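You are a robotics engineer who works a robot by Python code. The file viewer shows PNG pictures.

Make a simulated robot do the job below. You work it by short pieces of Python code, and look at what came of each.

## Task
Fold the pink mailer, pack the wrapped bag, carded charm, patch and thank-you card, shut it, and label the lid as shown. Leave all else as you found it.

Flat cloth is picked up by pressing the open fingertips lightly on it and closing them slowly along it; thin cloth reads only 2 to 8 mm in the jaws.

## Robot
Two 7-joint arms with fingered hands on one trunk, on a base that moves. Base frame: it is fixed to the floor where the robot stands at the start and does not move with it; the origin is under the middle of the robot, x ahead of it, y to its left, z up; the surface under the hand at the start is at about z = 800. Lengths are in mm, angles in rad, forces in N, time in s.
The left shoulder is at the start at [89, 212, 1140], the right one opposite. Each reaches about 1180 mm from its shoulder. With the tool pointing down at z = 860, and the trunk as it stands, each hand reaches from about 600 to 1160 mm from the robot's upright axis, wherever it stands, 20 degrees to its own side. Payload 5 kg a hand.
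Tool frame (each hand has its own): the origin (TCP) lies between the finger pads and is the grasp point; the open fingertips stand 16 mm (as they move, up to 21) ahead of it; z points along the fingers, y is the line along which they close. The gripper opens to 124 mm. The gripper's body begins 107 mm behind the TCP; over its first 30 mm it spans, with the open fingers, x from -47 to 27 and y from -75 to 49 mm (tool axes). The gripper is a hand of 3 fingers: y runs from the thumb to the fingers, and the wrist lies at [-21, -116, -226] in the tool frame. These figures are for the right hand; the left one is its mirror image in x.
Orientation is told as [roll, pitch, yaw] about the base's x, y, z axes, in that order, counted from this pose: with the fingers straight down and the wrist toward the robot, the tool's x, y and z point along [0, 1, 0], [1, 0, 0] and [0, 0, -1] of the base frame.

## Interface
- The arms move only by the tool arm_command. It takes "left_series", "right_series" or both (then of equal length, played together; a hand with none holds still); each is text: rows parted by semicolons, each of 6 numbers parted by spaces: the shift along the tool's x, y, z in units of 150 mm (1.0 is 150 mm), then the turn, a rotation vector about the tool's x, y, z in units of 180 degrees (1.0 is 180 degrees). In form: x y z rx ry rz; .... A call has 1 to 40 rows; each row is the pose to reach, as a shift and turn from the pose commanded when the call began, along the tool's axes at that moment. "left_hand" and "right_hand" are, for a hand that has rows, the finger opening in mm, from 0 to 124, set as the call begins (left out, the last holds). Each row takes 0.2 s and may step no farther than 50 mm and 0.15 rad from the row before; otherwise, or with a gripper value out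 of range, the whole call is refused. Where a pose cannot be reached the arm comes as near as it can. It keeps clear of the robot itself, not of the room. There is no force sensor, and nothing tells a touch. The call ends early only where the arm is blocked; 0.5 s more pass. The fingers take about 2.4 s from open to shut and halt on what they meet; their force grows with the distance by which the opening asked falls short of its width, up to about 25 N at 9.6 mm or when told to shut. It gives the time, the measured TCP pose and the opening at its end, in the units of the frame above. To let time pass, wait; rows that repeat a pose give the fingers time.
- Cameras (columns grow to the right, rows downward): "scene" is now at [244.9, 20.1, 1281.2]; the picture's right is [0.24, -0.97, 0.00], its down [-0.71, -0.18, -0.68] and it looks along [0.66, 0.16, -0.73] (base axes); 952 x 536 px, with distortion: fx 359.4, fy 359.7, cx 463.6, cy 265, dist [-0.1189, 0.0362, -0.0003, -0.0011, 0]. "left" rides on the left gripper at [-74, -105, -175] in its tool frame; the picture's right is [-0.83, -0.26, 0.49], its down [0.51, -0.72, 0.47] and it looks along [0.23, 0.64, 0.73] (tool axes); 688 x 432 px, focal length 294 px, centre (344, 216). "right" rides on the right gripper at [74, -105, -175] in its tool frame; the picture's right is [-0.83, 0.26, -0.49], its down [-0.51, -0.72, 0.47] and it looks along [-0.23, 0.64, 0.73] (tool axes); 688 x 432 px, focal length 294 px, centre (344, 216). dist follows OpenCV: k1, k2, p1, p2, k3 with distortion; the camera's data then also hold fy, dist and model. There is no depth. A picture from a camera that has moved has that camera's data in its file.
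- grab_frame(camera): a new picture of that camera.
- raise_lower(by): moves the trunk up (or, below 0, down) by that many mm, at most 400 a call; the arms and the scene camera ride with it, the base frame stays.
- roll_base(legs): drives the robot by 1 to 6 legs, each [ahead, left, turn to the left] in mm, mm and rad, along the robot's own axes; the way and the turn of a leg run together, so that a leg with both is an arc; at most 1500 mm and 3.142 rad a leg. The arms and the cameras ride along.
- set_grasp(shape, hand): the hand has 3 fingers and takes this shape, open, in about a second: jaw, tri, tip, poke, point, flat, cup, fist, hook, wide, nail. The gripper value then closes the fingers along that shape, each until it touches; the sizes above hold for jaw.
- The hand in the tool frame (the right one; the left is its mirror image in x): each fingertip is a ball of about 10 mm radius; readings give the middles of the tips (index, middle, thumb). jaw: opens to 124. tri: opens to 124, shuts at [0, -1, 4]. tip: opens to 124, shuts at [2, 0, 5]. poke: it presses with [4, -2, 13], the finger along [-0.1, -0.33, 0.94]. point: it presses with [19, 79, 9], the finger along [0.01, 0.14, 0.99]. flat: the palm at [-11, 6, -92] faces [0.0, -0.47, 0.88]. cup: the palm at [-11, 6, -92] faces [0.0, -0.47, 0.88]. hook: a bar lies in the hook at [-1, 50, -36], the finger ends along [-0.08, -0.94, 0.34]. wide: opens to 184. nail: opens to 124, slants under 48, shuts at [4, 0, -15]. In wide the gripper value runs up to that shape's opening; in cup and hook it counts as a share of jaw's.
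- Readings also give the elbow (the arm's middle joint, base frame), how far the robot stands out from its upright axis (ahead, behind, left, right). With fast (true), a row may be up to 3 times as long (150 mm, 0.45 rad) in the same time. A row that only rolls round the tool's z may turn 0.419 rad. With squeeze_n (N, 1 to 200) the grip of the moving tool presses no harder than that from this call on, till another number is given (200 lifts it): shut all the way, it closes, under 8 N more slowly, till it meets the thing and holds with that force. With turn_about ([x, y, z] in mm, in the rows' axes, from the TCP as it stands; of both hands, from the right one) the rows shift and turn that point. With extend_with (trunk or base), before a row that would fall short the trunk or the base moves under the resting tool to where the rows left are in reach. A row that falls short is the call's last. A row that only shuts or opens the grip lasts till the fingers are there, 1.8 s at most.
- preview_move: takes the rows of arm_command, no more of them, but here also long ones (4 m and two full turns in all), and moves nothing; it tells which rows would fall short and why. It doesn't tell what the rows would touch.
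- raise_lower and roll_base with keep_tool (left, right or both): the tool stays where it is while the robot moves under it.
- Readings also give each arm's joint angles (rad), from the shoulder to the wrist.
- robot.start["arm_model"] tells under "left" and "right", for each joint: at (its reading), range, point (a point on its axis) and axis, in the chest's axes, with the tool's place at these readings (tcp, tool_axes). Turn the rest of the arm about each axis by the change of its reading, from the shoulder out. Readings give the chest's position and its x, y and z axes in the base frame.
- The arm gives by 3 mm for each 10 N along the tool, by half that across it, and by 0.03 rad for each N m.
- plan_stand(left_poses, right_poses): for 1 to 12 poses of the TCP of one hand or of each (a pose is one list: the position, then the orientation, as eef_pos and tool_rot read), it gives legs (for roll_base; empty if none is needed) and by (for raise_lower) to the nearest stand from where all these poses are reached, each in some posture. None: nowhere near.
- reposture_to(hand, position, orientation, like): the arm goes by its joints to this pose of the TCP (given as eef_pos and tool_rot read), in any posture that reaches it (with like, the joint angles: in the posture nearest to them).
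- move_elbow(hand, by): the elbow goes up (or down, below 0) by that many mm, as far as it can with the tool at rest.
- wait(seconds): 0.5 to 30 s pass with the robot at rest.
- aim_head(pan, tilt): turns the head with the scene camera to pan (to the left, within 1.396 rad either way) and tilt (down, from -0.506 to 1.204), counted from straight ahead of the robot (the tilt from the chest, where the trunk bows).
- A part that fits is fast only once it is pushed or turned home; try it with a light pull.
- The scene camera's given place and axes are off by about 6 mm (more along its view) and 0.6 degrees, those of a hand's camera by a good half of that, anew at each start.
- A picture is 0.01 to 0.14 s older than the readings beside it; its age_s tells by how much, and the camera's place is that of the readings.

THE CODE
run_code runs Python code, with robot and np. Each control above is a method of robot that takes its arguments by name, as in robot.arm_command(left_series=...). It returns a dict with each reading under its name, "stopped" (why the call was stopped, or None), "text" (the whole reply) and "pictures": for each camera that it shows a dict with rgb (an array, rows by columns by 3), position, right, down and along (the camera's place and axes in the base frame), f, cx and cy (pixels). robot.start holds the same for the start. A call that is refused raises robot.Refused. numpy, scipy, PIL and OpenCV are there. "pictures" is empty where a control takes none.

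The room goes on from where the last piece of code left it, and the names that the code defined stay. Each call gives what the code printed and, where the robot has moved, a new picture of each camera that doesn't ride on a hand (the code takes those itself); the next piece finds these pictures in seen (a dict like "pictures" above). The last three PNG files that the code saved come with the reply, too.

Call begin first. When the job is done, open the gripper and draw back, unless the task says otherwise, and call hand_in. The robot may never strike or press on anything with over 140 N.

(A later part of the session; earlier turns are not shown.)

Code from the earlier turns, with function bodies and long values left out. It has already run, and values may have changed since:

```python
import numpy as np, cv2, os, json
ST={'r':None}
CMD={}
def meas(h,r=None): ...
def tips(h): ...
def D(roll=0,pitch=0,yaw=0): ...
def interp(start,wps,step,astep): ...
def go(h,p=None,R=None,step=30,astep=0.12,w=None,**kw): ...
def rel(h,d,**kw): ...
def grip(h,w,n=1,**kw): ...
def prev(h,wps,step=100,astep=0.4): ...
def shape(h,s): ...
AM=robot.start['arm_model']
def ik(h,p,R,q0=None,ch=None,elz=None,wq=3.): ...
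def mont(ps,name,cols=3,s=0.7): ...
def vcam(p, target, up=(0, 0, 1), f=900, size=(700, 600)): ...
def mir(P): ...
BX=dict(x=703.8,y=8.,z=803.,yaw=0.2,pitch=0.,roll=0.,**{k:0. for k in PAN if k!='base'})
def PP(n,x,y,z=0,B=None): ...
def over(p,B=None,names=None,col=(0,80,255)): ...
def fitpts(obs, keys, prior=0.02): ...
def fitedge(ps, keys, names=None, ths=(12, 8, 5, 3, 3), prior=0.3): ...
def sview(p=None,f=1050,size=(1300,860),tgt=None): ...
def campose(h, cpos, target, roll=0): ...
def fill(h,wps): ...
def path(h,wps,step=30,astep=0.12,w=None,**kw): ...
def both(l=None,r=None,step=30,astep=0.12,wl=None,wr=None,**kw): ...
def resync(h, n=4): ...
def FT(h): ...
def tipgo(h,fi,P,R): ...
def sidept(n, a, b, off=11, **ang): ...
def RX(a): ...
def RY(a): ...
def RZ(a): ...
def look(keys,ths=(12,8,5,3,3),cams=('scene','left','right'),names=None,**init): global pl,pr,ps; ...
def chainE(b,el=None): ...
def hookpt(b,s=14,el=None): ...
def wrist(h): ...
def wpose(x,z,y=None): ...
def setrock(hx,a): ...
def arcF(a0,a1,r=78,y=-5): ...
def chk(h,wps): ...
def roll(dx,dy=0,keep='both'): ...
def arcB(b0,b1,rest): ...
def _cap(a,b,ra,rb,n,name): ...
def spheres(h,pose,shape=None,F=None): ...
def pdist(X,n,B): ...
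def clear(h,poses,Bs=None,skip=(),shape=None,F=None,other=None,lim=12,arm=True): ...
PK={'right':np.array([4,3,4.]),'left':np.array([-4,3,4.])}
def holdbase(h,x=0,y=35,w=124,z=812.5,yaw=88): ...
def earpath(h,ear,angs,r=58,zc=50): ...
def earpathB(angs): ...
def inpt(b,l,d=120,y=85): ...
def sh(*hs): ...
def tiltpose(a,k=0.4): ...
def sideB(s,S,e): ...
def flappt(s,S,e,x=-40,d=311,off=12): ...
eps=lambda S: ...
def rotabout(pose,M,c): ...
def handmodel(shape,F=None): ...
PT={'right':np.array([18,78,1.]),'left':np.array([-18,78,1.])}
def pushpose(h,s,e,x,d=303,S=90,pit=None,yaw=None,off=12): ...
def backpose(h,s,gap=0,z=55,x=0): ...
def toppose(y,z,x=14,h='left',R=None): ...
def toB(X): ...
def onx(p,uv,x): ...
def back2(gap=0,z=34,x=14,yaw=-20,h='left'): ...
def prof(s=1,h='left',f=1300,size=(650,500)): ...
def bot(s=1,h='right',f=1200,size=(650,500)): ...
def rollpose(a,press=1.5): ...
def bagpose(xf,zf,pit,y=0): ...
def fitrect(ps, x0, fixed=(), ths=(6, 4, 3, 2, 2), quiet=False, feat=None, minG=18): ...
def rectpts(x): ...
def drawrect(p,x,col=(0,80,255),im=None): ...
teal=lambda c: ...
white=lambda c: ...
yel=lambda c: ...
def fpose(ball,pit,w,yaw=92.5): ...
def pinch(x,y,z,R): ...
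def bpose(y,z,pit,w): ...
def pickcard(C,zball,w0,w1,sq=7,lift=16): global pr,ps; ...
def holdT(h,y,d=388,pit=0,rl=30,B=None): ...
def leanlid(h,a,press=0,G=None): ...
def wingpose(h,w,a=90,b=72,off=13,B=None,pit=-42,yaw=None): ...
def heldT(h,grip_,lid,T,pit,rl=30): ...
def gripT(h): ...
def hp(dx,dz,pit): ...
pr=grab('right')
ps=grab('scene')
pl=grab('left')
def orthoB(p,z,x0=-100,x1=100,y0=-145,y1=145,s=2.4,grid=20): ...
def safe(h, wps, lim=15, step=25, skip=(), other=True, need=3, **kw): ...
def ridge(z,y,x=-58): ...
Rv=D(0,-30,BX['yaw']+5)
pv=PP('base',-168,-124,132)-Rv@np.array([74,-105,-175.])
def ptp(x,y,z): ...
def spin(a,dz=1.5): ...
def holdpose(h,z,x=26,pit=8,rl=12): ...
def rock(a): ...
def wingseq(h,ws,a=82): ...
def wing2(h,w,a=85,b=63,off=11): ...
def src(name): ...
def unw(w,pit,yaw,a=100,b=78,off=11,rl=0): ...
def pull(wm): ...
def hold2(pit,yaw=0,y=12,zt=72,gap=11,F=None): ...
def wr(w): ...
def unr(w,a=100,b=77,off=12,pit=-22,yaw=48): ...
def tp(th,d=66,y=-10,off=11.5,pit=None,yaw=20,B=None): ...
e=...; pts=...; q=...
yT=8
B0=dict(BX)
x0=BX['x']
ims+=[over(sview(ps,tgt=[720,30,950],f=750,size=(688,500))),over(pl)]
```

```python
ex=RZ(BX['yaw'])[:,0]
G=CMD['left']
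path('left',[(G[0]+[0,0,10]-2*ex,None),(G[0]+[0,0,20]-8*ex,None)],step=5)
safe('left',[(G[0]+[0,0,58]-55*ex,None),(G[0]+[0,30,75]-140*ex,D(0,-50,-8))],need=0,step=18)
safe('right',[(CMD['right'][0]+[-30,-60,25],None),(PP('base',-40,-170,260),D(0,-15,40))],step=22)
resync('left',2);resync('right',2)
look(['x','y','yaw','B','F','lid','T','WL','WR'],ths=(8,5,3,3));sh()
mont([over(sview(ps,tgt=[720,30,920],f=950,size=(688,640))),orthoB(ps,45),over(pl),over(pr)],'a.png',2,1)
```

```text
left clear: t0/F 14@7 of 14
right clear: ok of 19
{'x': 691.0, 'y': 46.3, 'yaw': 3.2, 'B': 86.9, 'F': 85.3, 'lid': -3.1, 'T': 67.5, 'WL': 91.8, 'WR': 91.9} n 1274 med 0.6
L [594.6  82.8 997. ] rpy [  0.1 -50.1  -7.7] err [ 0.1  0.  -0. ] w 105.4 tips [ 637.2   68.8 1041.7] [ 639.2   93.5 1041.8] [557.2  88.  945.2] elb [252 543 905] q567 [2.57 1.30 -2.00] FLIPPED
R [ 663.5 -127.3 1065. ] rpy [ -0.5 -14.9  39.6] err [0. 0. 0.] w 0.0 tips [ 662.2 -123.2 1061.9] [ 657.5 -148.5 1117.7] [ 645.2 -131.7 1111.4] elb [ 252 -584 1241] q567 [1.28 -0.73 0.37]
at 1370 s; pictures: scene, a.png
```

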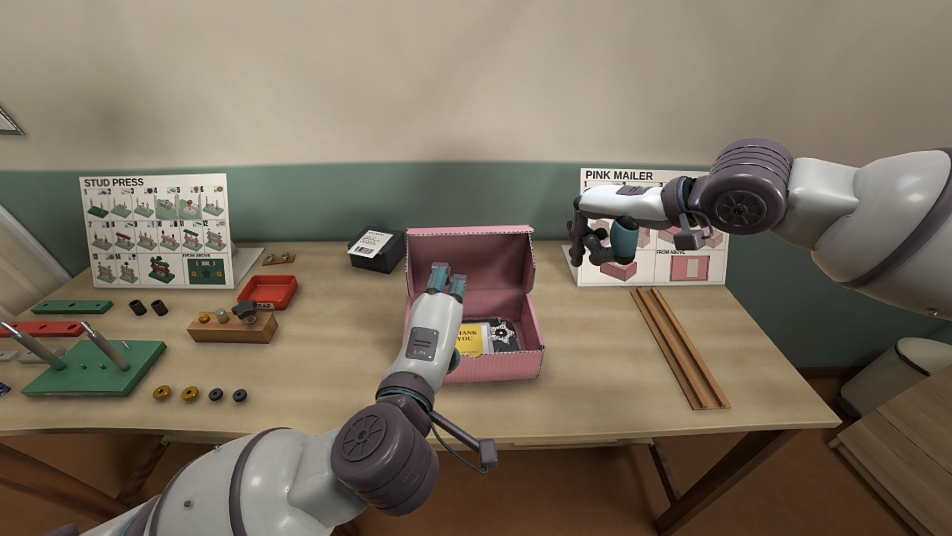

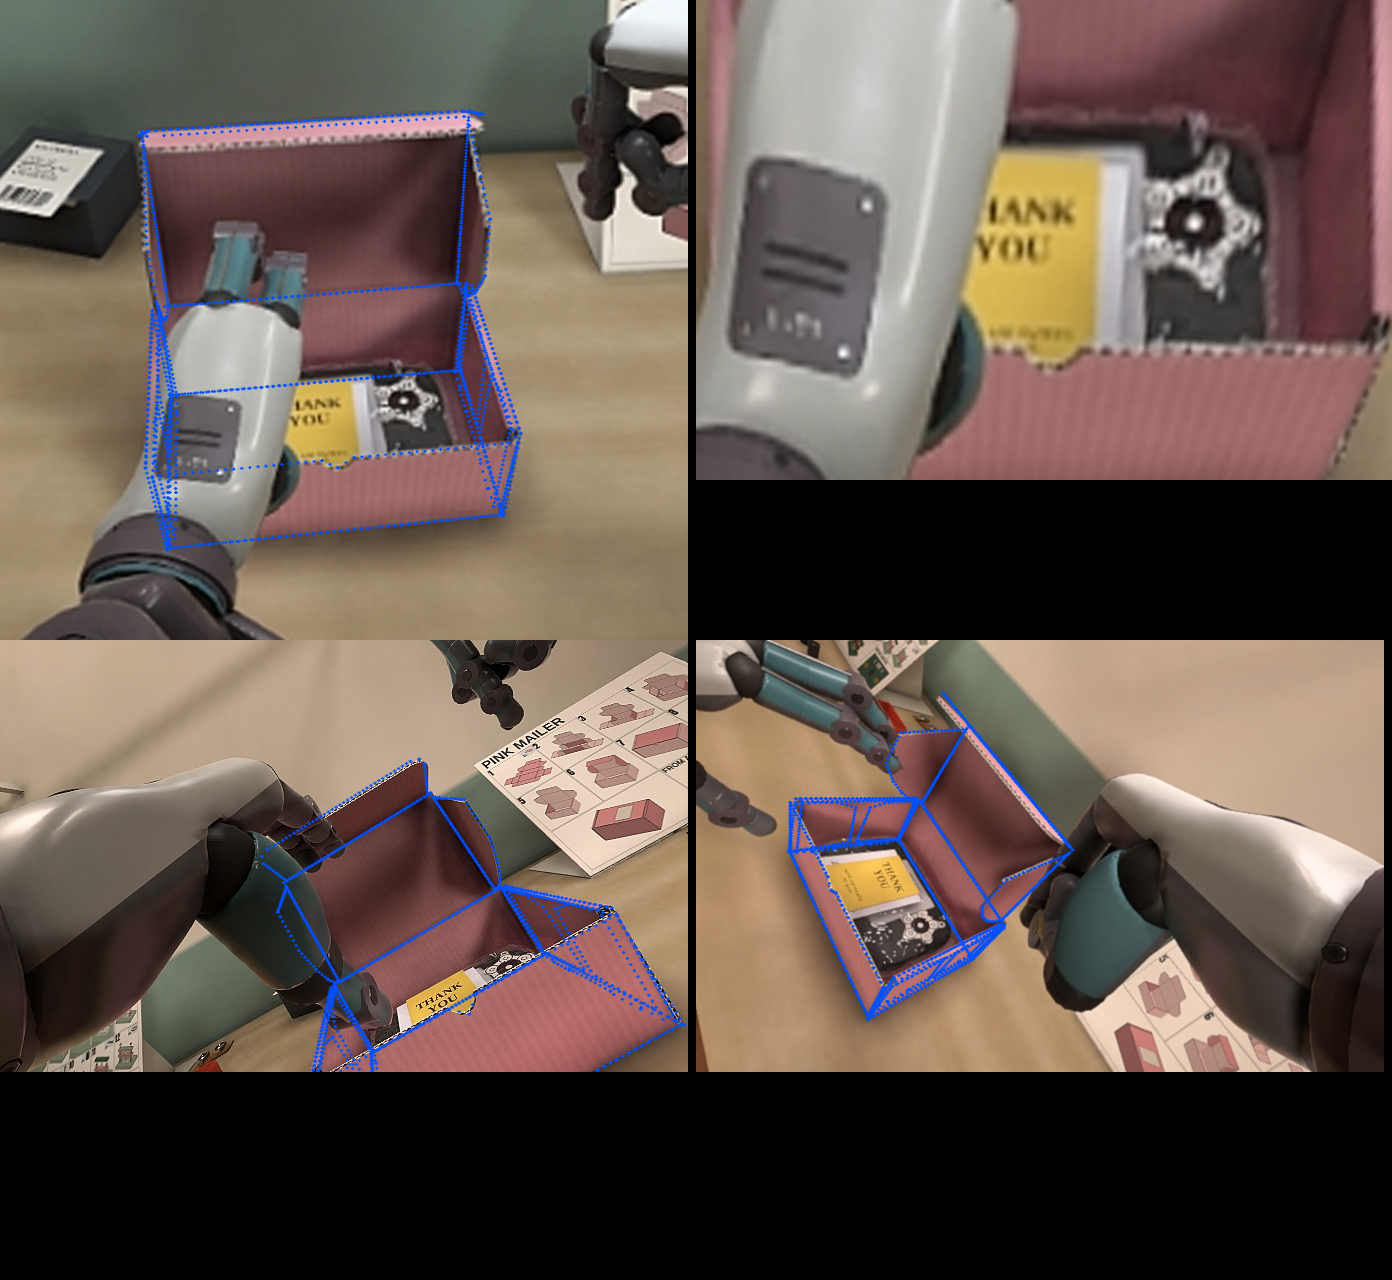

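```python
safe('left',[(CMD['left'][0]+[-10,110,30],D(0,-50,-25)),(PP('base',-40,260,210),D(0,-40,-50))],step=25)
shape('left','poke')
Rv=D(0,10,BX['yaw']+75)
pv=PP('base',-75,-40,370)-Rv@np.array([74,-105,-175.])
print(toB(pv))
safe('right',[(PP('base',-70,-120,260),D(0,0,60)),(pv,Rv)],step=22,lim=30)
look(['x','y','yaw','B','F','lid','T','WL','WR'],ths=(8,5,3,3));sh()
mont([orthoB(pr,30,s=3.2),orthoB(pr,63,s=3.2)],'a.png',1,1);mont([over(pr),sview(ps,tgt=[720,30,900],f=1100,size=(688,640))],'b.png',2,1)
```

```text
left clear: IK/ -7@6 of 21
Traceback (most recent call last):
  File "code215", line 1, in <module>
    safe('left',[(CMD['left'][0]+[-10,110,30],D(0,-50,-25)),(PP('base',-40,260,210),D(0,-40,-50))],step=25)
    ~~~~^^^^^^^^^^^^^^^^^^^^^^^^^^^^^^^^^^^^^^^^^^^^^^^^^^^^^^^^^^^^^^^^^^^^^^^^^^^^^^^^^^^^^^^^^^^^^^^^^^^
  File "code167", line 10, in safe
    if m and min(map(int,m))<need: raise Halt('clearance')
                                   ^^^^^^^^^^^^^^^^^^^^^^^
Halt: clearance
at 1370 s; pictures: none, as the robot has not moved
```

```python
print(ST['r']['left_joint angles'],AM['left']['range'])
safe('left',[(CMD['left'][0]+[-10,120,50],D(0,-45,-8)),(np.array([600,330,1090.]),D(0,-35,-10))],step=25);sh('left')
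tgtp,tgtR=np.array([660,300,1060.]),D(0,-25,-65)
qn=np.array([1.8,.6,-1.4,1.6,1.8,-.7,-.5])
q,e,pts=ik('left',tgtp,tgtR,qn);print(q,e,pts[3])
print(ST['r']['right_joint angles'])
```

```text
[0.949, 0.658, -1.044, 2.436, 2.567, 1.297, -1.997] [[-1.15192, 2.96706], [-0.40143, 2.56563], [-2.56563, 2.56563], [0.03491, 2.51327], [-2.86234, 2.86234], [-2.00713, 2.00713], [-3.00197, 3.00197]]
left clear: IK/ -59@22 of 23
Traceback (most recent call last):
  File "code216", line 2, in <module>
    safe('left',[(CMD['left'][0]+[-10,120,50],D(0,-45,-8)),(np.array([600,330,1090.]),D(0,-35,-10))],step=25);sh('left')
    ~~~~^^^^^^^^^^^^^^^^^^^^^^^^^^^^^^^^^^^^^^^^^^^^^^^^^^^^^^^^^^^^^^^^^^^^^^^^^^^^^^^^^^^^^^^^^^^^^^^^^^^^^
  File "code167", line 10, in safe
    if m and min(map(int,m))<need: raise Halt('clearance')
                                   ^^^^^^^^^^^^^^^^^^^^^^^
Halt: clearance
at 1370 s; pictures: none, as the robot has not moved
```

```python
cands=[[(np.array([610,170,990.]),D(0,-42,-8)),(np.array([630,270,980.]),D(0,-38,-12)),(np.array([690,340,1020.]),D(0,-35,-20))],
       [(np.array([605,170,1000.]),D(0,-35,-5)),(np.array([640,290,1000.]),D(0,-30,-10)),(np.array([700,350,1040.]),D(0,-30,-20))]]
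for c in cands:
    clear('left',interp(CMD['left'],c,12,.15),other=CMD['right'],lim=30);print(prev('left',c).split('\n')[0])
```

```text
left clear: IK/ -11@25, i0/WL 21@8, m0/WL 25@6 of 26
left hand would fall short: row 5 (row 5: joint 3, 5 at its end (1 is at the shoulder); short by 17.0 mm and 0.035 rad; another posture of the arm reaches the last pose; with extend_with the robot looks for a place from which the rows are in reach)
left clear: IK/ -40@26, i0/WL 21@8, m0/WL 27@6 of 27
left hand would fall short: row 1, 2, 3, 4 (row 1: joint 4, 5 at its end (1 is at the shoulder); short by 35.0 mm and 0.105 rad; another posture of the arm reaches the last pose; with extend_with the robot looks for a place from which the rows are in reach)
at 1370 s; pictures: scene
```

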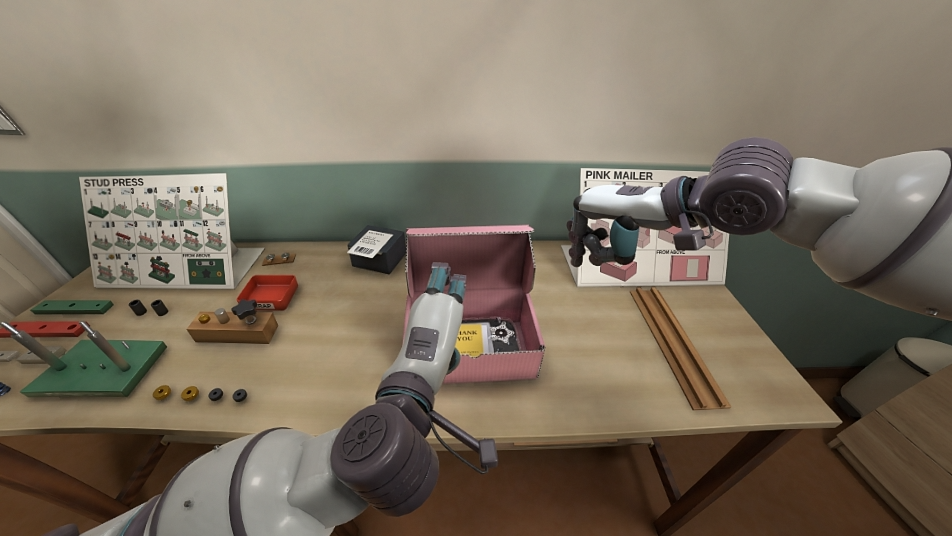

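```python
c=[(np.array([603,130,992.]),D(0,-54,-18)),(np.array([600,290,1000.]),D(0,-46,-45)),(np.array([640,310,1010.]),D(0,-42,-70))]
clear('left',interp(CMD['left'],c,12,.15),other=CMD['right'],lim=30);t=prev('left',c).split('\n')[0];print(t)
if 'every row' in t:
    path('left',c,step=20);sh('left');shape('left','poke');print(FT('left'))
```

```text
left clear: ok of 23
every row is in reach
L [ 640.7  308.6 1008.2] rpy [  0.1 -42.3 -70.5] err [ 0.7 -1.4 -1.8] w 105.4 tips [ 649.7  259.  1046.5] [ 672.5  268.4 1046.8] [626.  350.5 962. ] elb [ 169  700 1050] q567 [2.38 -0.84 -1.22] 
[[ -2.8   8.8   5.6]
 [ 13.1  -3.6 -53.9]
 [-14.2  -0.5 -46.1]]
at 1376 s; pictures: scene
```

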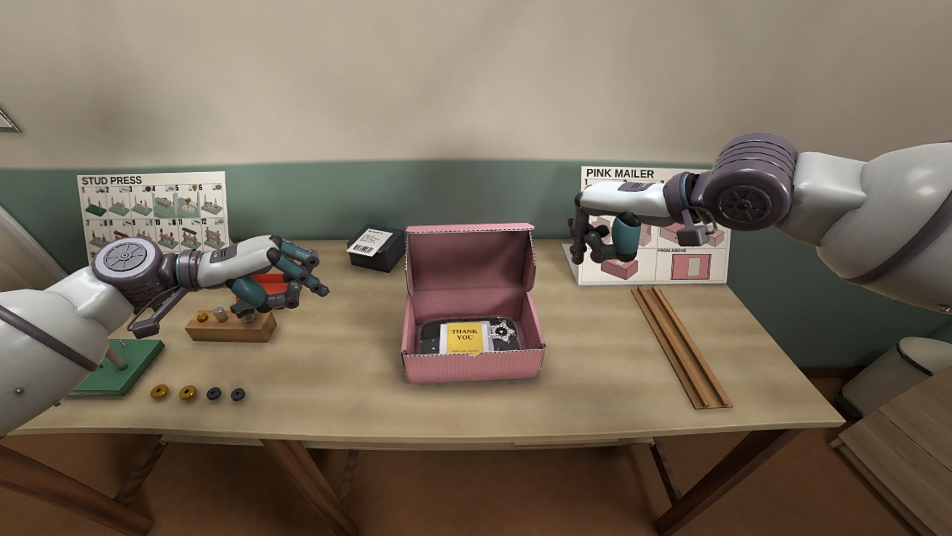

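```python
resync('left',2);print(FT('left'))
Rv=D(0,5,BX['yaw']+70)
pv=PP('base',-105,-90,370)-Rv@np.array([74,-105,-175.])
print(toB(pv))
safe('right',[(PP('base',-60,-120,250),D(0,-5,60)),(pv,Rv)],step=22,lim=30)
look(['x','y','yaw','B','F','lid','T','WL','WR'],ths=(8,5,3,3));sh()
mont([orthoB(pr,30,s=3.2),orthoB(pr,63,s=3.2)],'a.png',1,1);mont([over(pr),sview(ps,tgt=[720,30,900],f=1100,size=(688,640))],'b.png',2,1)
```

```text
[[ -4.2   0.8   3.7]
 [ 13.6  -3.5 -56.7]
 [ -8.8  -4.5 -49.9]]
[ -4.9 -31.3 186.5]
right clear: m2/T -8@15, palm/T -7@15, i2/T 13@15, t2/T 21@15, m1/T 28@9 of 16
Traceback (most recent call last):
  File "code219", line 5, in <module>
    safe('right',[(PP('base',-60,-120,250),D(0,-5,60)),(pv,Rv)],step=22,lim=30)
    ~~~~^^^^^^^^^^^^^^^^^^^^^^^^^^^^^^^^^^^^^^^^^^^^^^^^^^^^^^^^^^^^^^^^^^^^^^^
  File "code167", line 10, in safe
    if m and min(map(int,m))<need: raise Halt('clearance')
                                   ^^^^^^^^^^^^^^^^^^^^^^^
Halt: clearance
at 1377 s; pictures: scene
```

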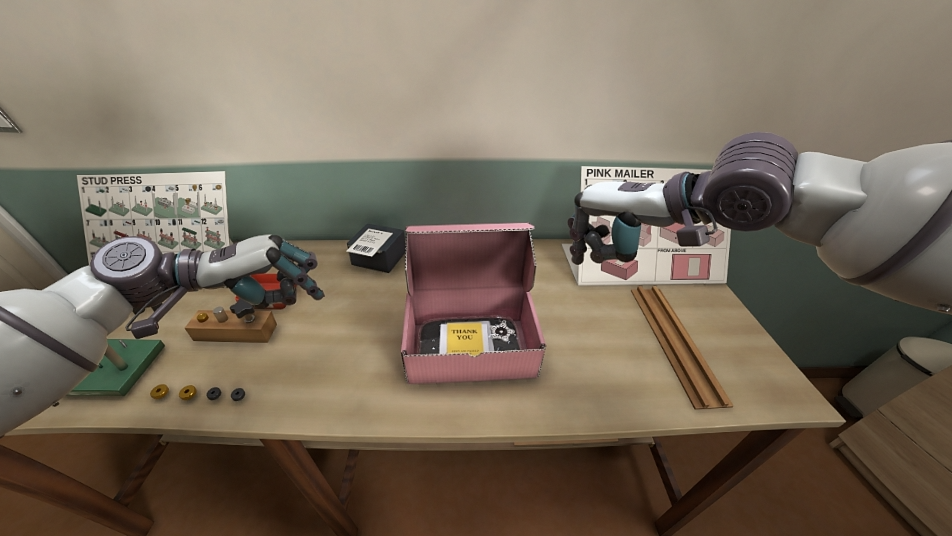

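```python
Rv=D(0,5,BX['yaw']+90)
pv=PP('base',-115,-110,360)-Rv@np.array([74,-105,-175.])
print(toB(pv))
safe('right',[(PP('base',-70,-120,240),D(0,-5,65)),(pv,Rv)],step=22,lim=30,need=8)
look(['x','y','yaw','B','F','lid','T','WL','WR'],ths=(8,5,3,3));sh()
mont([orthoB(pr,30,s=3.2),orthoB(pr,63,s=3.2)],'a.png',1,1);mont([over(pr),sview(ps,tgt=[720,30,900],f=1100,size=(688,640))],'b.png',2,1)
```

```text
[-41.  -20.7 176.5]
right clear: ok of 17
{'x': 690.0, 'y': 47.1, 'yaw': 3.2, 'B': 85.5, 'F': 84.8, 'lid': -0.8, 'T': 64.1, 'WL': 90.9, 'WR': 90.1} n 989 med 0.79
L [ 639.6  310.3 1007.2] rpy [  0.1 -42.2 -70.4] err [-1.3  0.3 -0.8] w 0.0 tips [ 636.7  306.  1005. ] [ 638.7  353.1 1046.9] [ 618.9  342.  1041.1] elb [ 170  698 1055] q567 [2.38 -0.84 -1.23] 
R [650.5  26.3 978.6] rpy [ 0.4  5.  93.6] err [-0.7  3.  -0.2] w 0.0 tips [646.5  26.5 975.2] [ 663.8   28.  1034.1] [ 643.    25.7 1028.1] elb [ 435 -435 1227] q567 [1.86 -1.09 -0.65]
at 1380 s; pictures: scene, a.png, b.png
```

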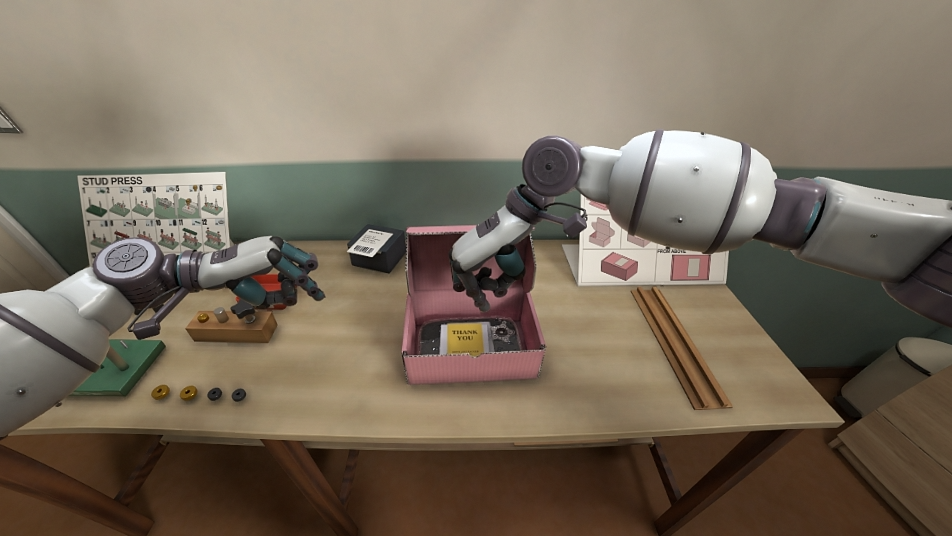

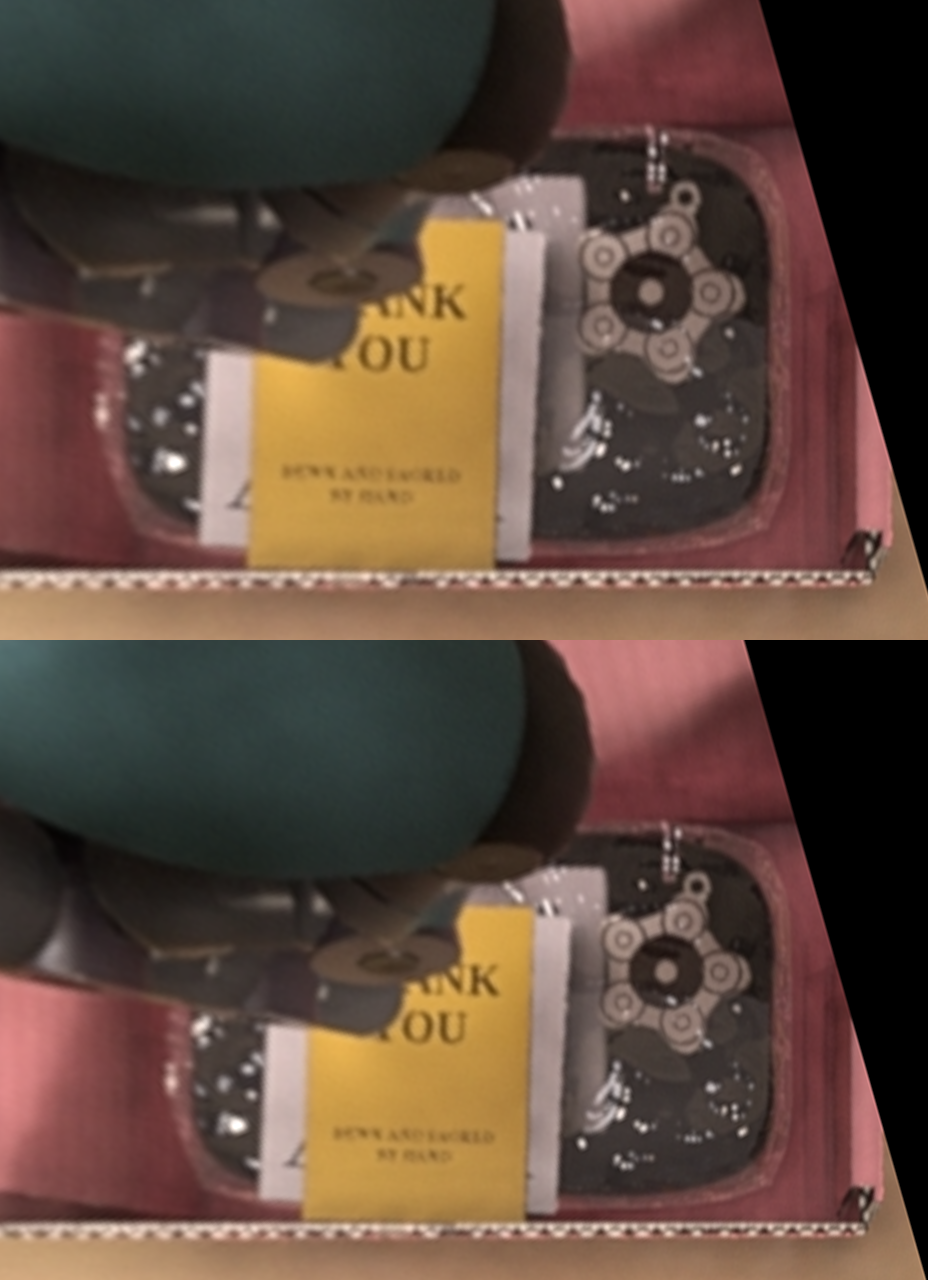

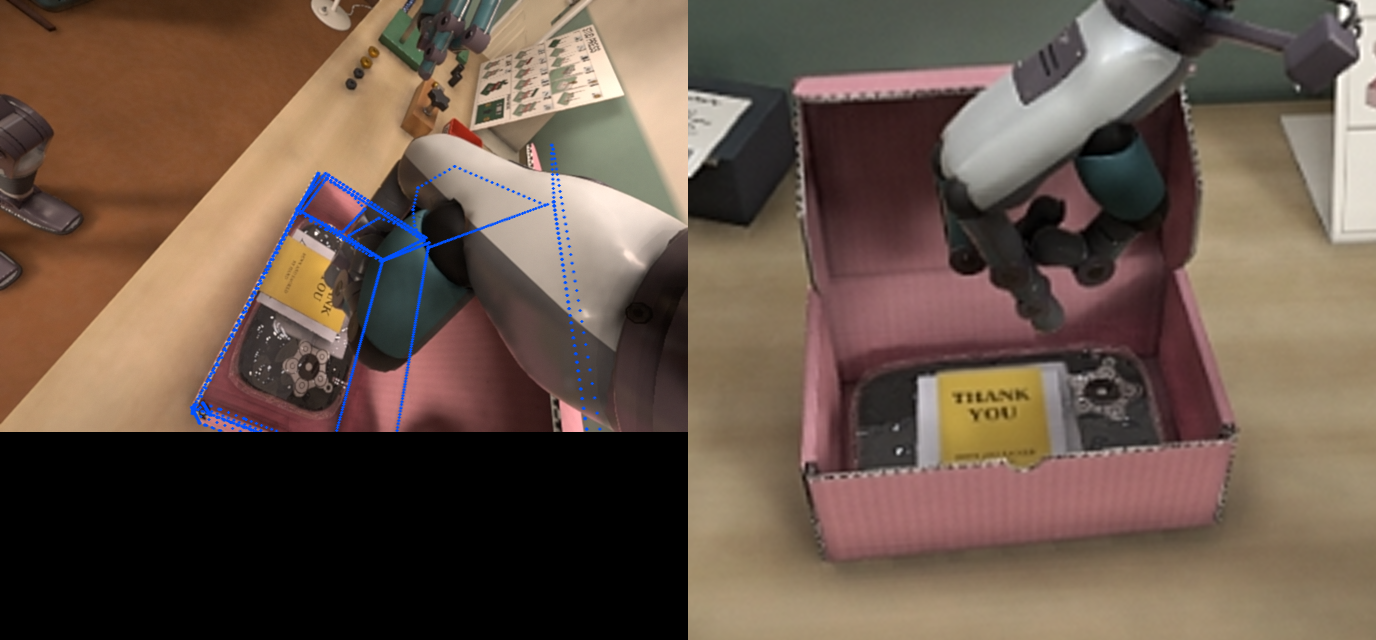

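```python
shape('left','jaw');grip('left',80,1);shape('left','point');resync('left',2);print(FT('left'),PT)
def brace(y=40,z=55,off=12,pit=-35,yaw=-92,rl=0):
    Rb=RZ(BX['yaw']);R=Rb@RY(rl)@D(0,pit,yaw)
    return (PP('B',77.5+z,y,-off)-R@PT['left'],R)
for y,pit,yaw,rl in ((40,-35,-92,8),(40,-50,-95,5),(30,-50,-100,10),(60,-50,-92,5),(30,-25,-90,12),(20,-35,-95,15)):
    P=brace(y=y,pit=pit,yaw=yaw,rl=rl);print(y,pit,yaw,rl,end=' ');clear('left',[P],lim=25);q,e,pts=ik('left',*P);print('    ',q,pts[3],pts[5])
def drag(x,z,y=15,pit=-28,yaw=40):
    R=D(0,pit,yaw+BX['yaw']);return (PP('base',x,y,z)-R@PK['right'],R)
for pit,yaw in ((-28,40),(-28,20),(-20,50)):
    print(pit,yaw,end=' ');clear('right',[drag(x,70,pit=pit,yaw=yaw) for x in (-40,-20,0,10)],lim=25)
```

```text
[[-19.1  77.9   0.2]
 [ 12.6  -8.7 -69.1]
 [-22.6  37.2 -32.5]] {'right': array([18., 78.,  1.]), 'left': array([-18.,  78.,   1.])}
40 -35 -92 8 left clear: t0/B -4@0, i0/B 0@0, t1/eBL 4@0, t1/B 4@0, i1/B 5@0, t0/eBL 5@0, t1/SL 5@0, i2/B 9@0, t0/SL 9@0, t0/IL 9@0, i2/lid 10@0, i2/WL 11@0 of 1
     [ 1.3  0.5 -0.8  1.   2.1 -1.3 -1.4] [395.  475.7 979.5] [824.4 382.3 922.9]
40 -50 -95 5 left clear: wrist/table -7@0, t0/B -2@0, fore/left -1@0, i0/B 0@0, t1/table 3@0, i1/B 5@0, t1/eBL 7@0, t1/B 7@0, t1/SL 7@0, t2/table 8@0, fore/table 8@0, t0/eBL 9@0 of 1
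     [ 1.3  0.4 -0.7  0.7  2.3 -1.5 -1.7] [401.6 427.  956.8] [829.4 389.  847.7]
30 -50 -100 10 left clear: wrist/table -17@0, i0/B 0@0, t1/table 1@0, t0/B 2@0, t2/table 5@0, fore/table 9@0, m0/table 9@0, i1/B 9@0, cam/table 10@0, palm/table 12@0, t1/B 12@0, t1/eBL 13@0 of 1
     [ 1.4  0.3 -0.7  0.5  2.3 -1.6 -1.7] [434.6 383.4 980.3] [854.1 373.6 837.7]
60 -50 -92 5 left clear: fore/left -24@0, wrist/table -6@0, t0/B -5@0, t0/eBL -2@0, t0/SL -0@0, i0/B 0@0, t1/table 4@0, i1/B 4@0, t0/IL 5@0, fore/table 7@0, i2/B 7@0, i2/eBL 7@0 of 1
     [ 1.2  0.4 -0.7  0.8  2.3 -1.4 -1.6] [382.9 451.5 948.6] [812.8 411.1 849. ]
30 -25 -90 12 left clear: t0/B -5@0, i0/B 0@0, t1/B 1@0, t1/eBL 1@0, i1/B 6@0, t1/SL 6@0, t1/IL 10@0, i1/lid 10@0, i2/lid 10@0, i2/B 11@0, t0/eBL 13@0, i2/WL 16@0 of 1
     [ 1.4  0.5 -0.9  1.   2.  -1.3 -1.2] [ 407.7  483.9 1003.8] [830.8 356.9 968.6]
20 -35 -95 15 left clear: t0/B -1@0, i0/B 1@0, t1/B 6@0, i1/B 8@0, t1/eBL 10@0, t1/SL 13@0, i2/B 16@0, t1/IL 16@0, i1/lid 17@0, i2/lid 17@0, t2/eBL 20@0, t2/B 20@0 of 1
     [ 1.4  0.4 -0.8  0.8  2.2 -1.4 -1.4] [418.5 440.4 987. ] [847.8 360.6 911.4]
-28 40 right clear: t1/F -11@0, t0/F 1@0, t2/F 5@1 of 4
-28 20 right clear: t1/F -9@1, t0/F -4@0, t2/F 5@1, m0/F 18@0 of 4
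-20 50 right clear: t1/F -0@0, t0/F 8@0, t2/F 14@0 of 4
at 1385 s; pictures: scene
```

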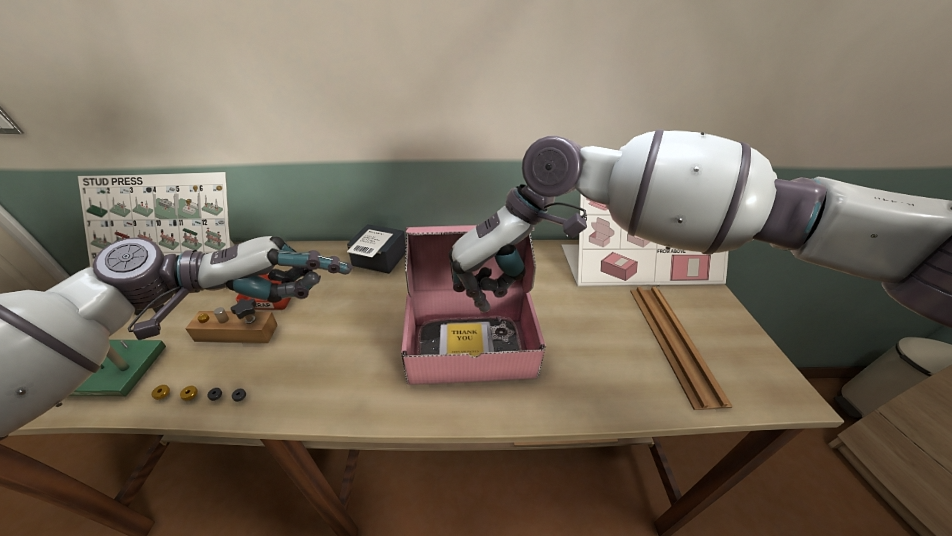

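```python
for y,pit,yaw,rl in ((30,-15,-92,20),(30,-15,-100,18),(25,-20,-100,18),(25,-10,-100,22),(20,-15,-95,25)):
    P=brace(y=y,pit=pit,yaw=yaw,rl=rl);print(y,pit,yaw,rl,end=' ');clear('left',[P],lim=22);q,e,pts=ik('left',*P);print('    ',q,pts[3],pts[5],prev('left',[P]).split('\n')[0])
for pit,yaw in ((-22,60),(-25,70),(-22,50)):
    print(pit,yaw,end=' ');clear('right',[drag(x,70,pit=pit,yaw=yaw) for x in (-30,-20,0,10)],lim=25)
```

```text
30 -15 -92 20 left clear: i0/B 0@0, t0/B 1@0, t1/B 10@0, t1/eBL 11@0, i1/B 11@0, t0/lid 11@0, t1/lid 15@0, i1/lid 16@0, t1/SL 16@0, t1/WL 17@0, t0/eBL 19@0, t1/IL 19@0 of 1
     [ 1.5  0.4 -1.   0.9  2.  -1.5 -1.1] [ 445.3  449.7 1037.9] [870.7 332.  998.2] every row is in reach
30 -15 -100 18 left clear: i0/B 0@0, t0/B 7@0, i1/B 12@0, t0/lid 16@0, i1/lid 17@0, t1/B 21@0, i0/lid 21@0, t1/eBL 22@0 of 1
     [ 1.6  0.3 -1.   0.7  2.  -1.6 -1.3] [ 467.1  409.2 1050.8] [898.  324.5 991.4] every row is in reach
25 -20 -100 18 left clear: i0/B 0@0, t0/B 6@0, i1/B 12@0, i1/lid 18@0, t0/lid 19@0, t1/B 19@0, t1/eBL 21@0, i0/lid 21@0 of 1
     [ 1.5  0.3 -0.9  0.7  2.  -1.6 -1.3] [ 461.7  407.9 1038.8] [893.  332.8 969.7] every row is in reach
25 -10 -100 22 left clear: i0/B 0@0, t0/B 9@0, i1/B 14@0, t0/lid 15@0, i1/lid 18@0, i0/lid 21@0 of 1
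     [ 1.6  0.3 -1.   0.6  1.9 -1.6 -1.3] [ 482.2  382.8 1068. ] [ 913.4  305.  1002.3] every row is in reach
20 -15 -95 25 left clear: i0/B 1@0, t0/B 6@0, i1/B 14@0, t0/lid 15@0, t1/B 16@0, i1/lid 19@0, t1/eBL 21@0, i0/lid 22@0 of 1
     [ 1.5  0.3 -1.   0.7  2.  -1.6 -1.2] [ 465.2  408.7 1046.3] [894.9 320.5 983.4] every row is in reach
-22 60 right clear: t1/F 8@0, wrist/WR 12@3, palm/WR 17@3, t0/F 18@0, t2/F 19@0 of 4
-25 70 right clear: wrist/WR -9@3, palm/WR -4@3, t1/F 16@0, t0/F 21@0, t2/F 23@0 of 4
-22 50 right clear: t1/F 1@0, t2/F 14@0, t0/F 15@0 of 4
at 1385 s; pictures: scene
```

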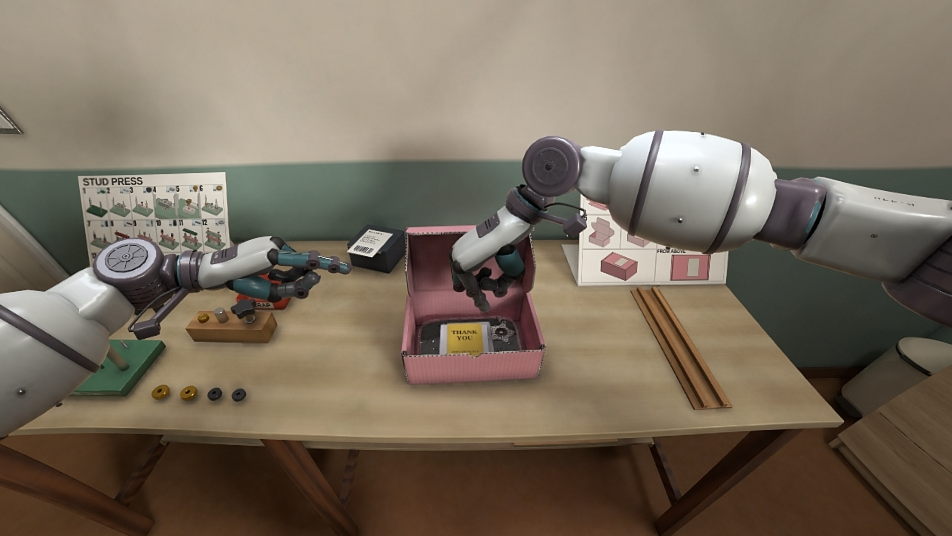

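```python
def br(off=12,y=30,z=55): return brace(y=y,z=z,off=off,pit=-15,yaw=-100,rl=18)
P=br(22)
safe('left',[(np.array([740,340,1000.]),D(0,-28,-82)),(P[0]+[10,130,70],P[1]),(P[0]+[5,30,25],P[1]),P],step=22,lim=22,need=5)
resync('left',3);go('left',*br(13),step=4)
def dr(x,z,y=15): return drag(x,z,y=y,pit=-22,yaw=60)
safe('right',[dr(-38,130),dr(-30,88)],step=15,need=5);resync('right',3)
look(['x','y','yaw','B','lid'],ths=(8,5,3,3));sh();print(toB(tips('left')[0]),toB(tips('right')[0]))
mont([over(pl),over(pr),sview(ps,tgt=[720,30,900],f=900,size=(688,500)),vcam(pl,tips('left')[0],f=900,size=(688,500))],'a.png',2,1)
```

```text
left clear: i0/B 10@34, t0/B 17@34, i0/lid 17@27, i0/WL 19@24, t0/lid 20@32 of 35
right clear: ok of 9
{'x': 687.5, 'y': 46.3, 'yaw': 3.1, 'B': 83.2, 'lid': 2.5} n 1014 med 0.74
L [800.7 151.7 828.4] rpy [-18.8 -17.4 -91.6] err [-1.6 -3.2  0.1] w 0.0 tips [780.4  79.1 858.1] [835.7 177.3 884.4] [789.1 127.8 875.8] elb [ 467  404 1047] q567 [1.93 -1.60 -1.31] 
R [659.5  56.5 893. ] rpy [  0.3 -22.1  63.1] err [0.  0.  0.1] w 0.0 tips [656.8  60.  890.1] [660.3  28.6 942.9] [642.5  39.8 937.1] elb [ 365 -496 1141] q567 [1.29 -0.37 -0.01] 
[94.5 27.8 55.8] [-30.   15.3  87.8]
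at 1395 s; pictures: scene, a.png
```

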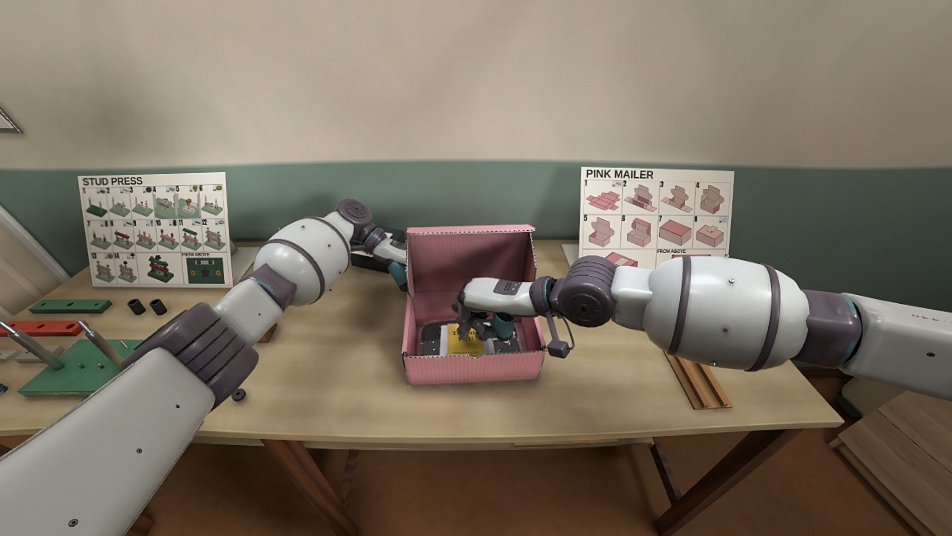

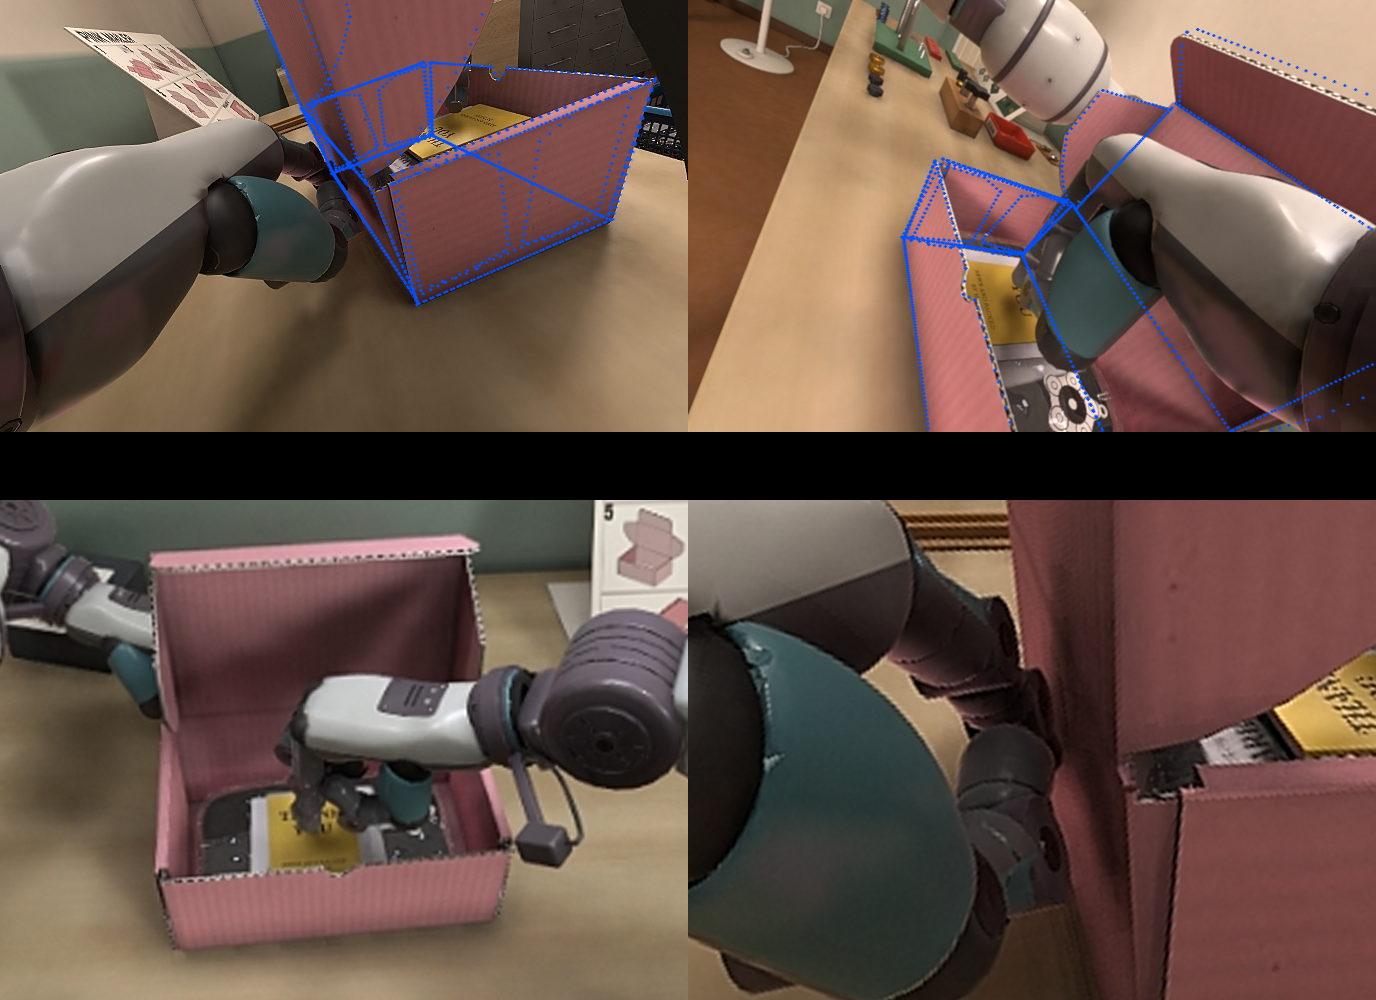

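```python
for z in (78,74,71,68,65):
    go('right',*dr(-30,z),step=4);grip('right',None,1);e=meas('right')[0]-CMD['right'][0];tz=toB(tips('right')[0]);print(z,e,tz)
    if tz[2]-z>3.5: break
zc=z
path('right',[dr(-7,zc)],step=3);grip('right',None,1);sh();print(toB(tips('right')[0]))
path('right',[dr(-9,zc+8),dr(-12,110)],step=8)
safe('right',[(PP('base',-45,-20,170),D(0,-5,BX['yaw']+75)),(pv,Rv)],step=20,need=4)
look(['x','y','yaw','B','lid','T'],ths=(8,5,3,3))
mont([orthoB(pr,30,s=2.4),orthoB(pr,63,s=2.4),sview(ps,tgt=[720,30,900],f=1100,size=(688,500)),over(pl)],'a.png',2,1)
```

```text
78 [-2.3 -0.7 -1.3] [-33.5  12.4  76.4]
74 [-1.9  0.9 -0.8] [-33.1  13.9  72.9]
71 [-1.4 -0.8 -0.9] [-33.4  13.6  69.1]
68 [-1.9 -0.7  1.9] [-32.6  13.7  69.5]
65 [-1.   0.1  4.9] [-31.6  14.4  69.6]
L [800.5 151.6 828.8] rpy [-18.8 -17.4 -91.6] err [-1.8 -3.3  0.5] w 119.2 tips [780.6  79.7 857.7] [835.4 177.3 884.8] [788.9 127.8 876.2] elb [ 466  406 1053] q567 [1.97 -1.59 -1.31] 
R [681.5  56.  872.9] rpy [ -0.1 -22.2  63.2] err [0.1 0.7 3. ] w 0.0 tips [679.3  59.9 869.1] [681.9  28.1 922.8] [663.4  38.3 917.1] elb [ 377 -483 1141] q567 [1.38 -0.34 -0.11] 
[-7.4 14.  66.8]
right clear: ok of 10
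{'x': 688.5, 'y': 46.3, 'yaw': 3.0, 'B': 83.8, 'lid': 2.8, 'T': 61.7} n 927 med 0.77
at 1408 s; pictures: scene, a.png
```

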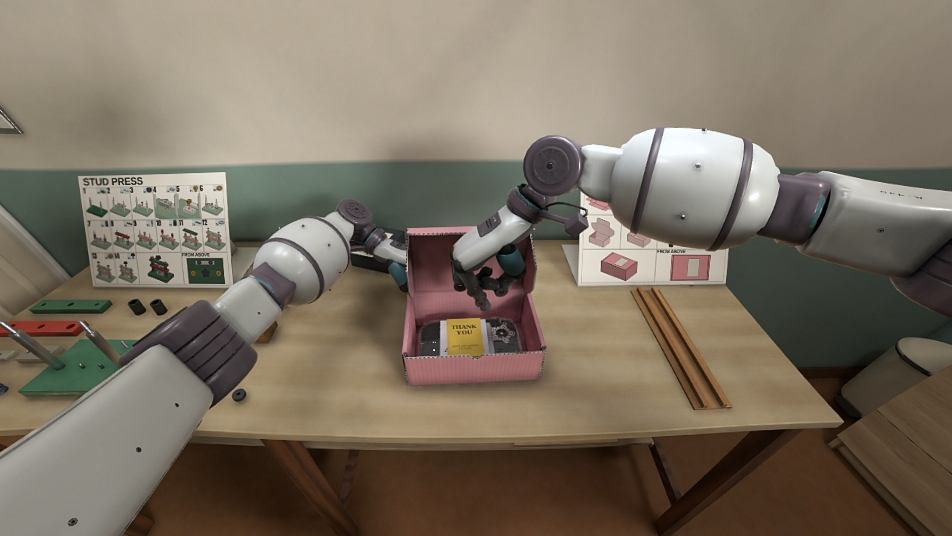

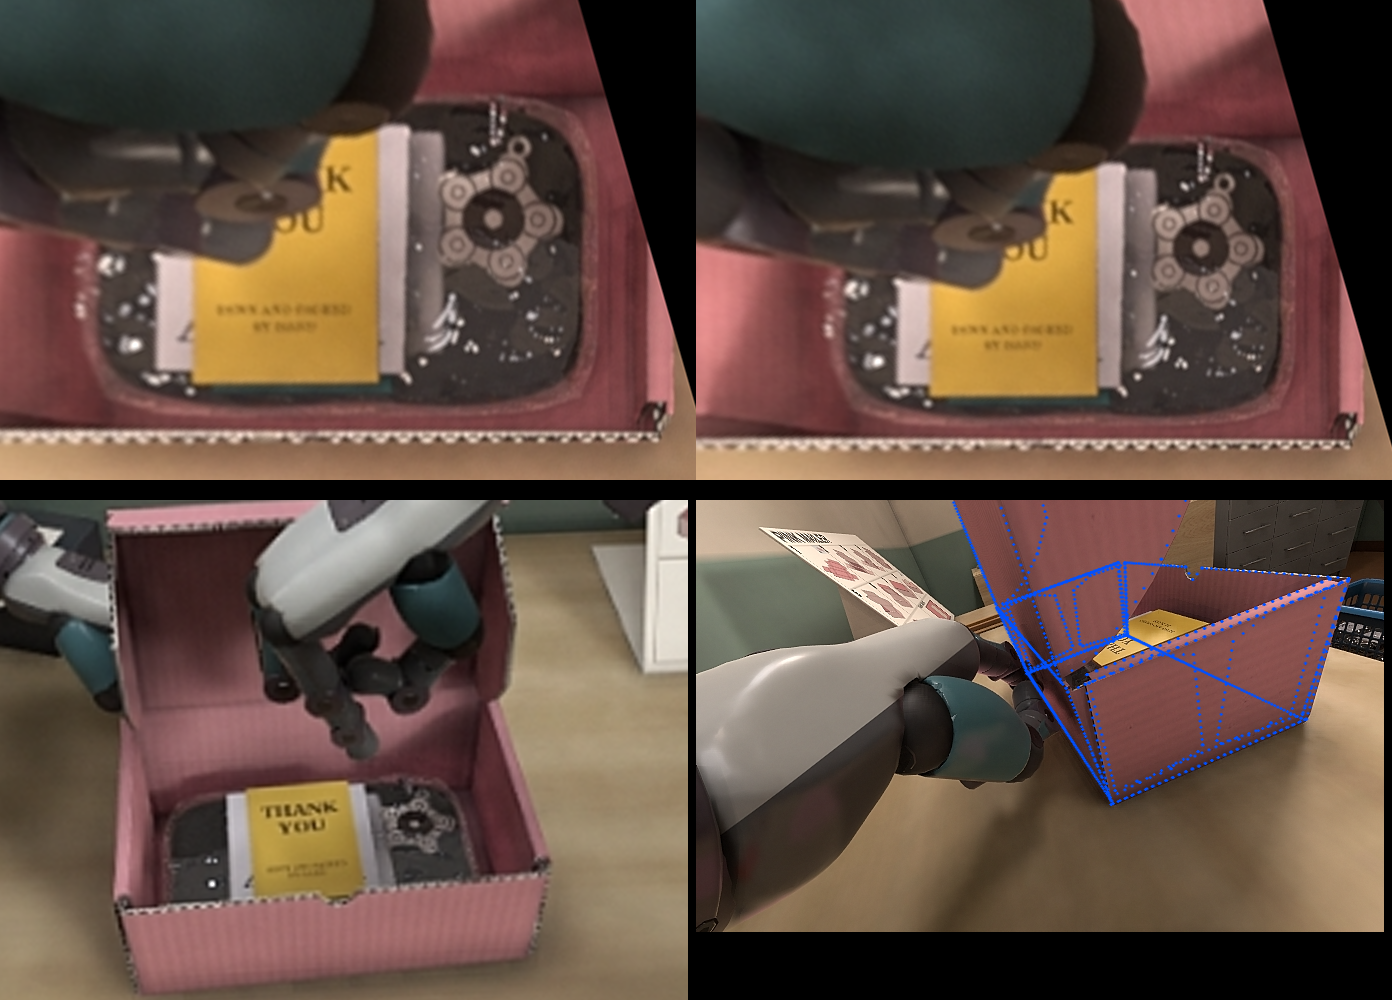

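```python
def dr(x,z,y=-47): return drag(x,z,y=y,pit=-18,yaw=64)
clear('right',[dr(x,60) for x in (-32,-20,-8)],lim=25)
safe('right',[dr(-40,140,-35),dr(-32,80)],step=15,need=4);resync('right',3)
for z in (70,66,63,60,57,54):
    go('right',*dr(-32,z),step=4);grip('right',None,1);e=meas('right')[0]-CMD['right'][0];tz=toB(tips('right')[0]);print(z,e,tz)
    if tz[2]-z>3.: break
zc=z
path('right',[dr(-10,zc)],step=3);grip('right',None,1);sh();print(toB(tips('right')[0]))
path('right',[dr(-13,zc+8),dr(-18,110)],step=8)
safe('right',[(PP('base',-45,-30,170),D(0,-5,BX['yaw']+75)),(pv,Rv)],step=20,need=4)
look(['x','y','yaw','B','lid','T'],ths=(8,5,3,3))
mont([orthoB(pr,30,s=2.4),orthoB(pr,63,s=2.4),sview(ps,tgt=[720,30,900],f=1100,size=(688,500)),over(pl)],'a.png',2,1)
```

```text
right clear: t1/tR -3@0, t1/IR -3@2, t1/eFR 2@2, palm/WR 3@2, t1/SR 3@2, t2/tR 7@0, t2/IR 7@1, t1/F 9@0, t2/SR 12@1, t2/eFR 12@2, t0/F 17@0, t2/F 18@0 of 3
right clear: t1/tR 12@10, t1/IR 12@10 of 11
70 [-1.4  1.4 -2.1] [-33.8 -47.3  66.8]
66 [ 0.4  1.7 -1.3] [-32.  -47.2  63.6]
63 [-0.2  2.3  0.9] [-32.7 -46.5  62.8]
60 [-1.6 -0.3  1.2] [-34.2 -49.1  60. ]
57 [-0.4 -0.1  3.6] [-32.9 -49.   59.4]
54 [-1.3  0.9  5.5] [-35.7 -47.2  59.4]
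L [799.5 153.7 830.2] rpy [-18.6 -17.3 -91.8] err [-2.8 -1.2  1.9] w 119.0 tips [780.2  82.5 859.3] [834.3 179.2 886.3] [787.7 129.9 877.6] elb [ 469  408 1053] q567 [1.97 -1.59 -1.32] 
R [679.4  -4.9 865.3] rpy [  0.1 -17.9  66.8] err [-3.7  1.6  6.1] w 0.0 tips [676.2  -1.1 861.8] [683.2 -29.3 916.8] [664.4 -18.6 912.4] elb [ 352 -505 1149] q567 [1.73 -0.45 -0.51] 
[-14.7 -46.7  59.5]
right clear: ok of 9
{'x': 688.1, 'y': 43.2, 'yaw': 4.1, 'B': 83.8, 'lid': 2.4, 'T': 62.1} n 860 med 0.8
at 1425 s; pictures: scene, a.png
```

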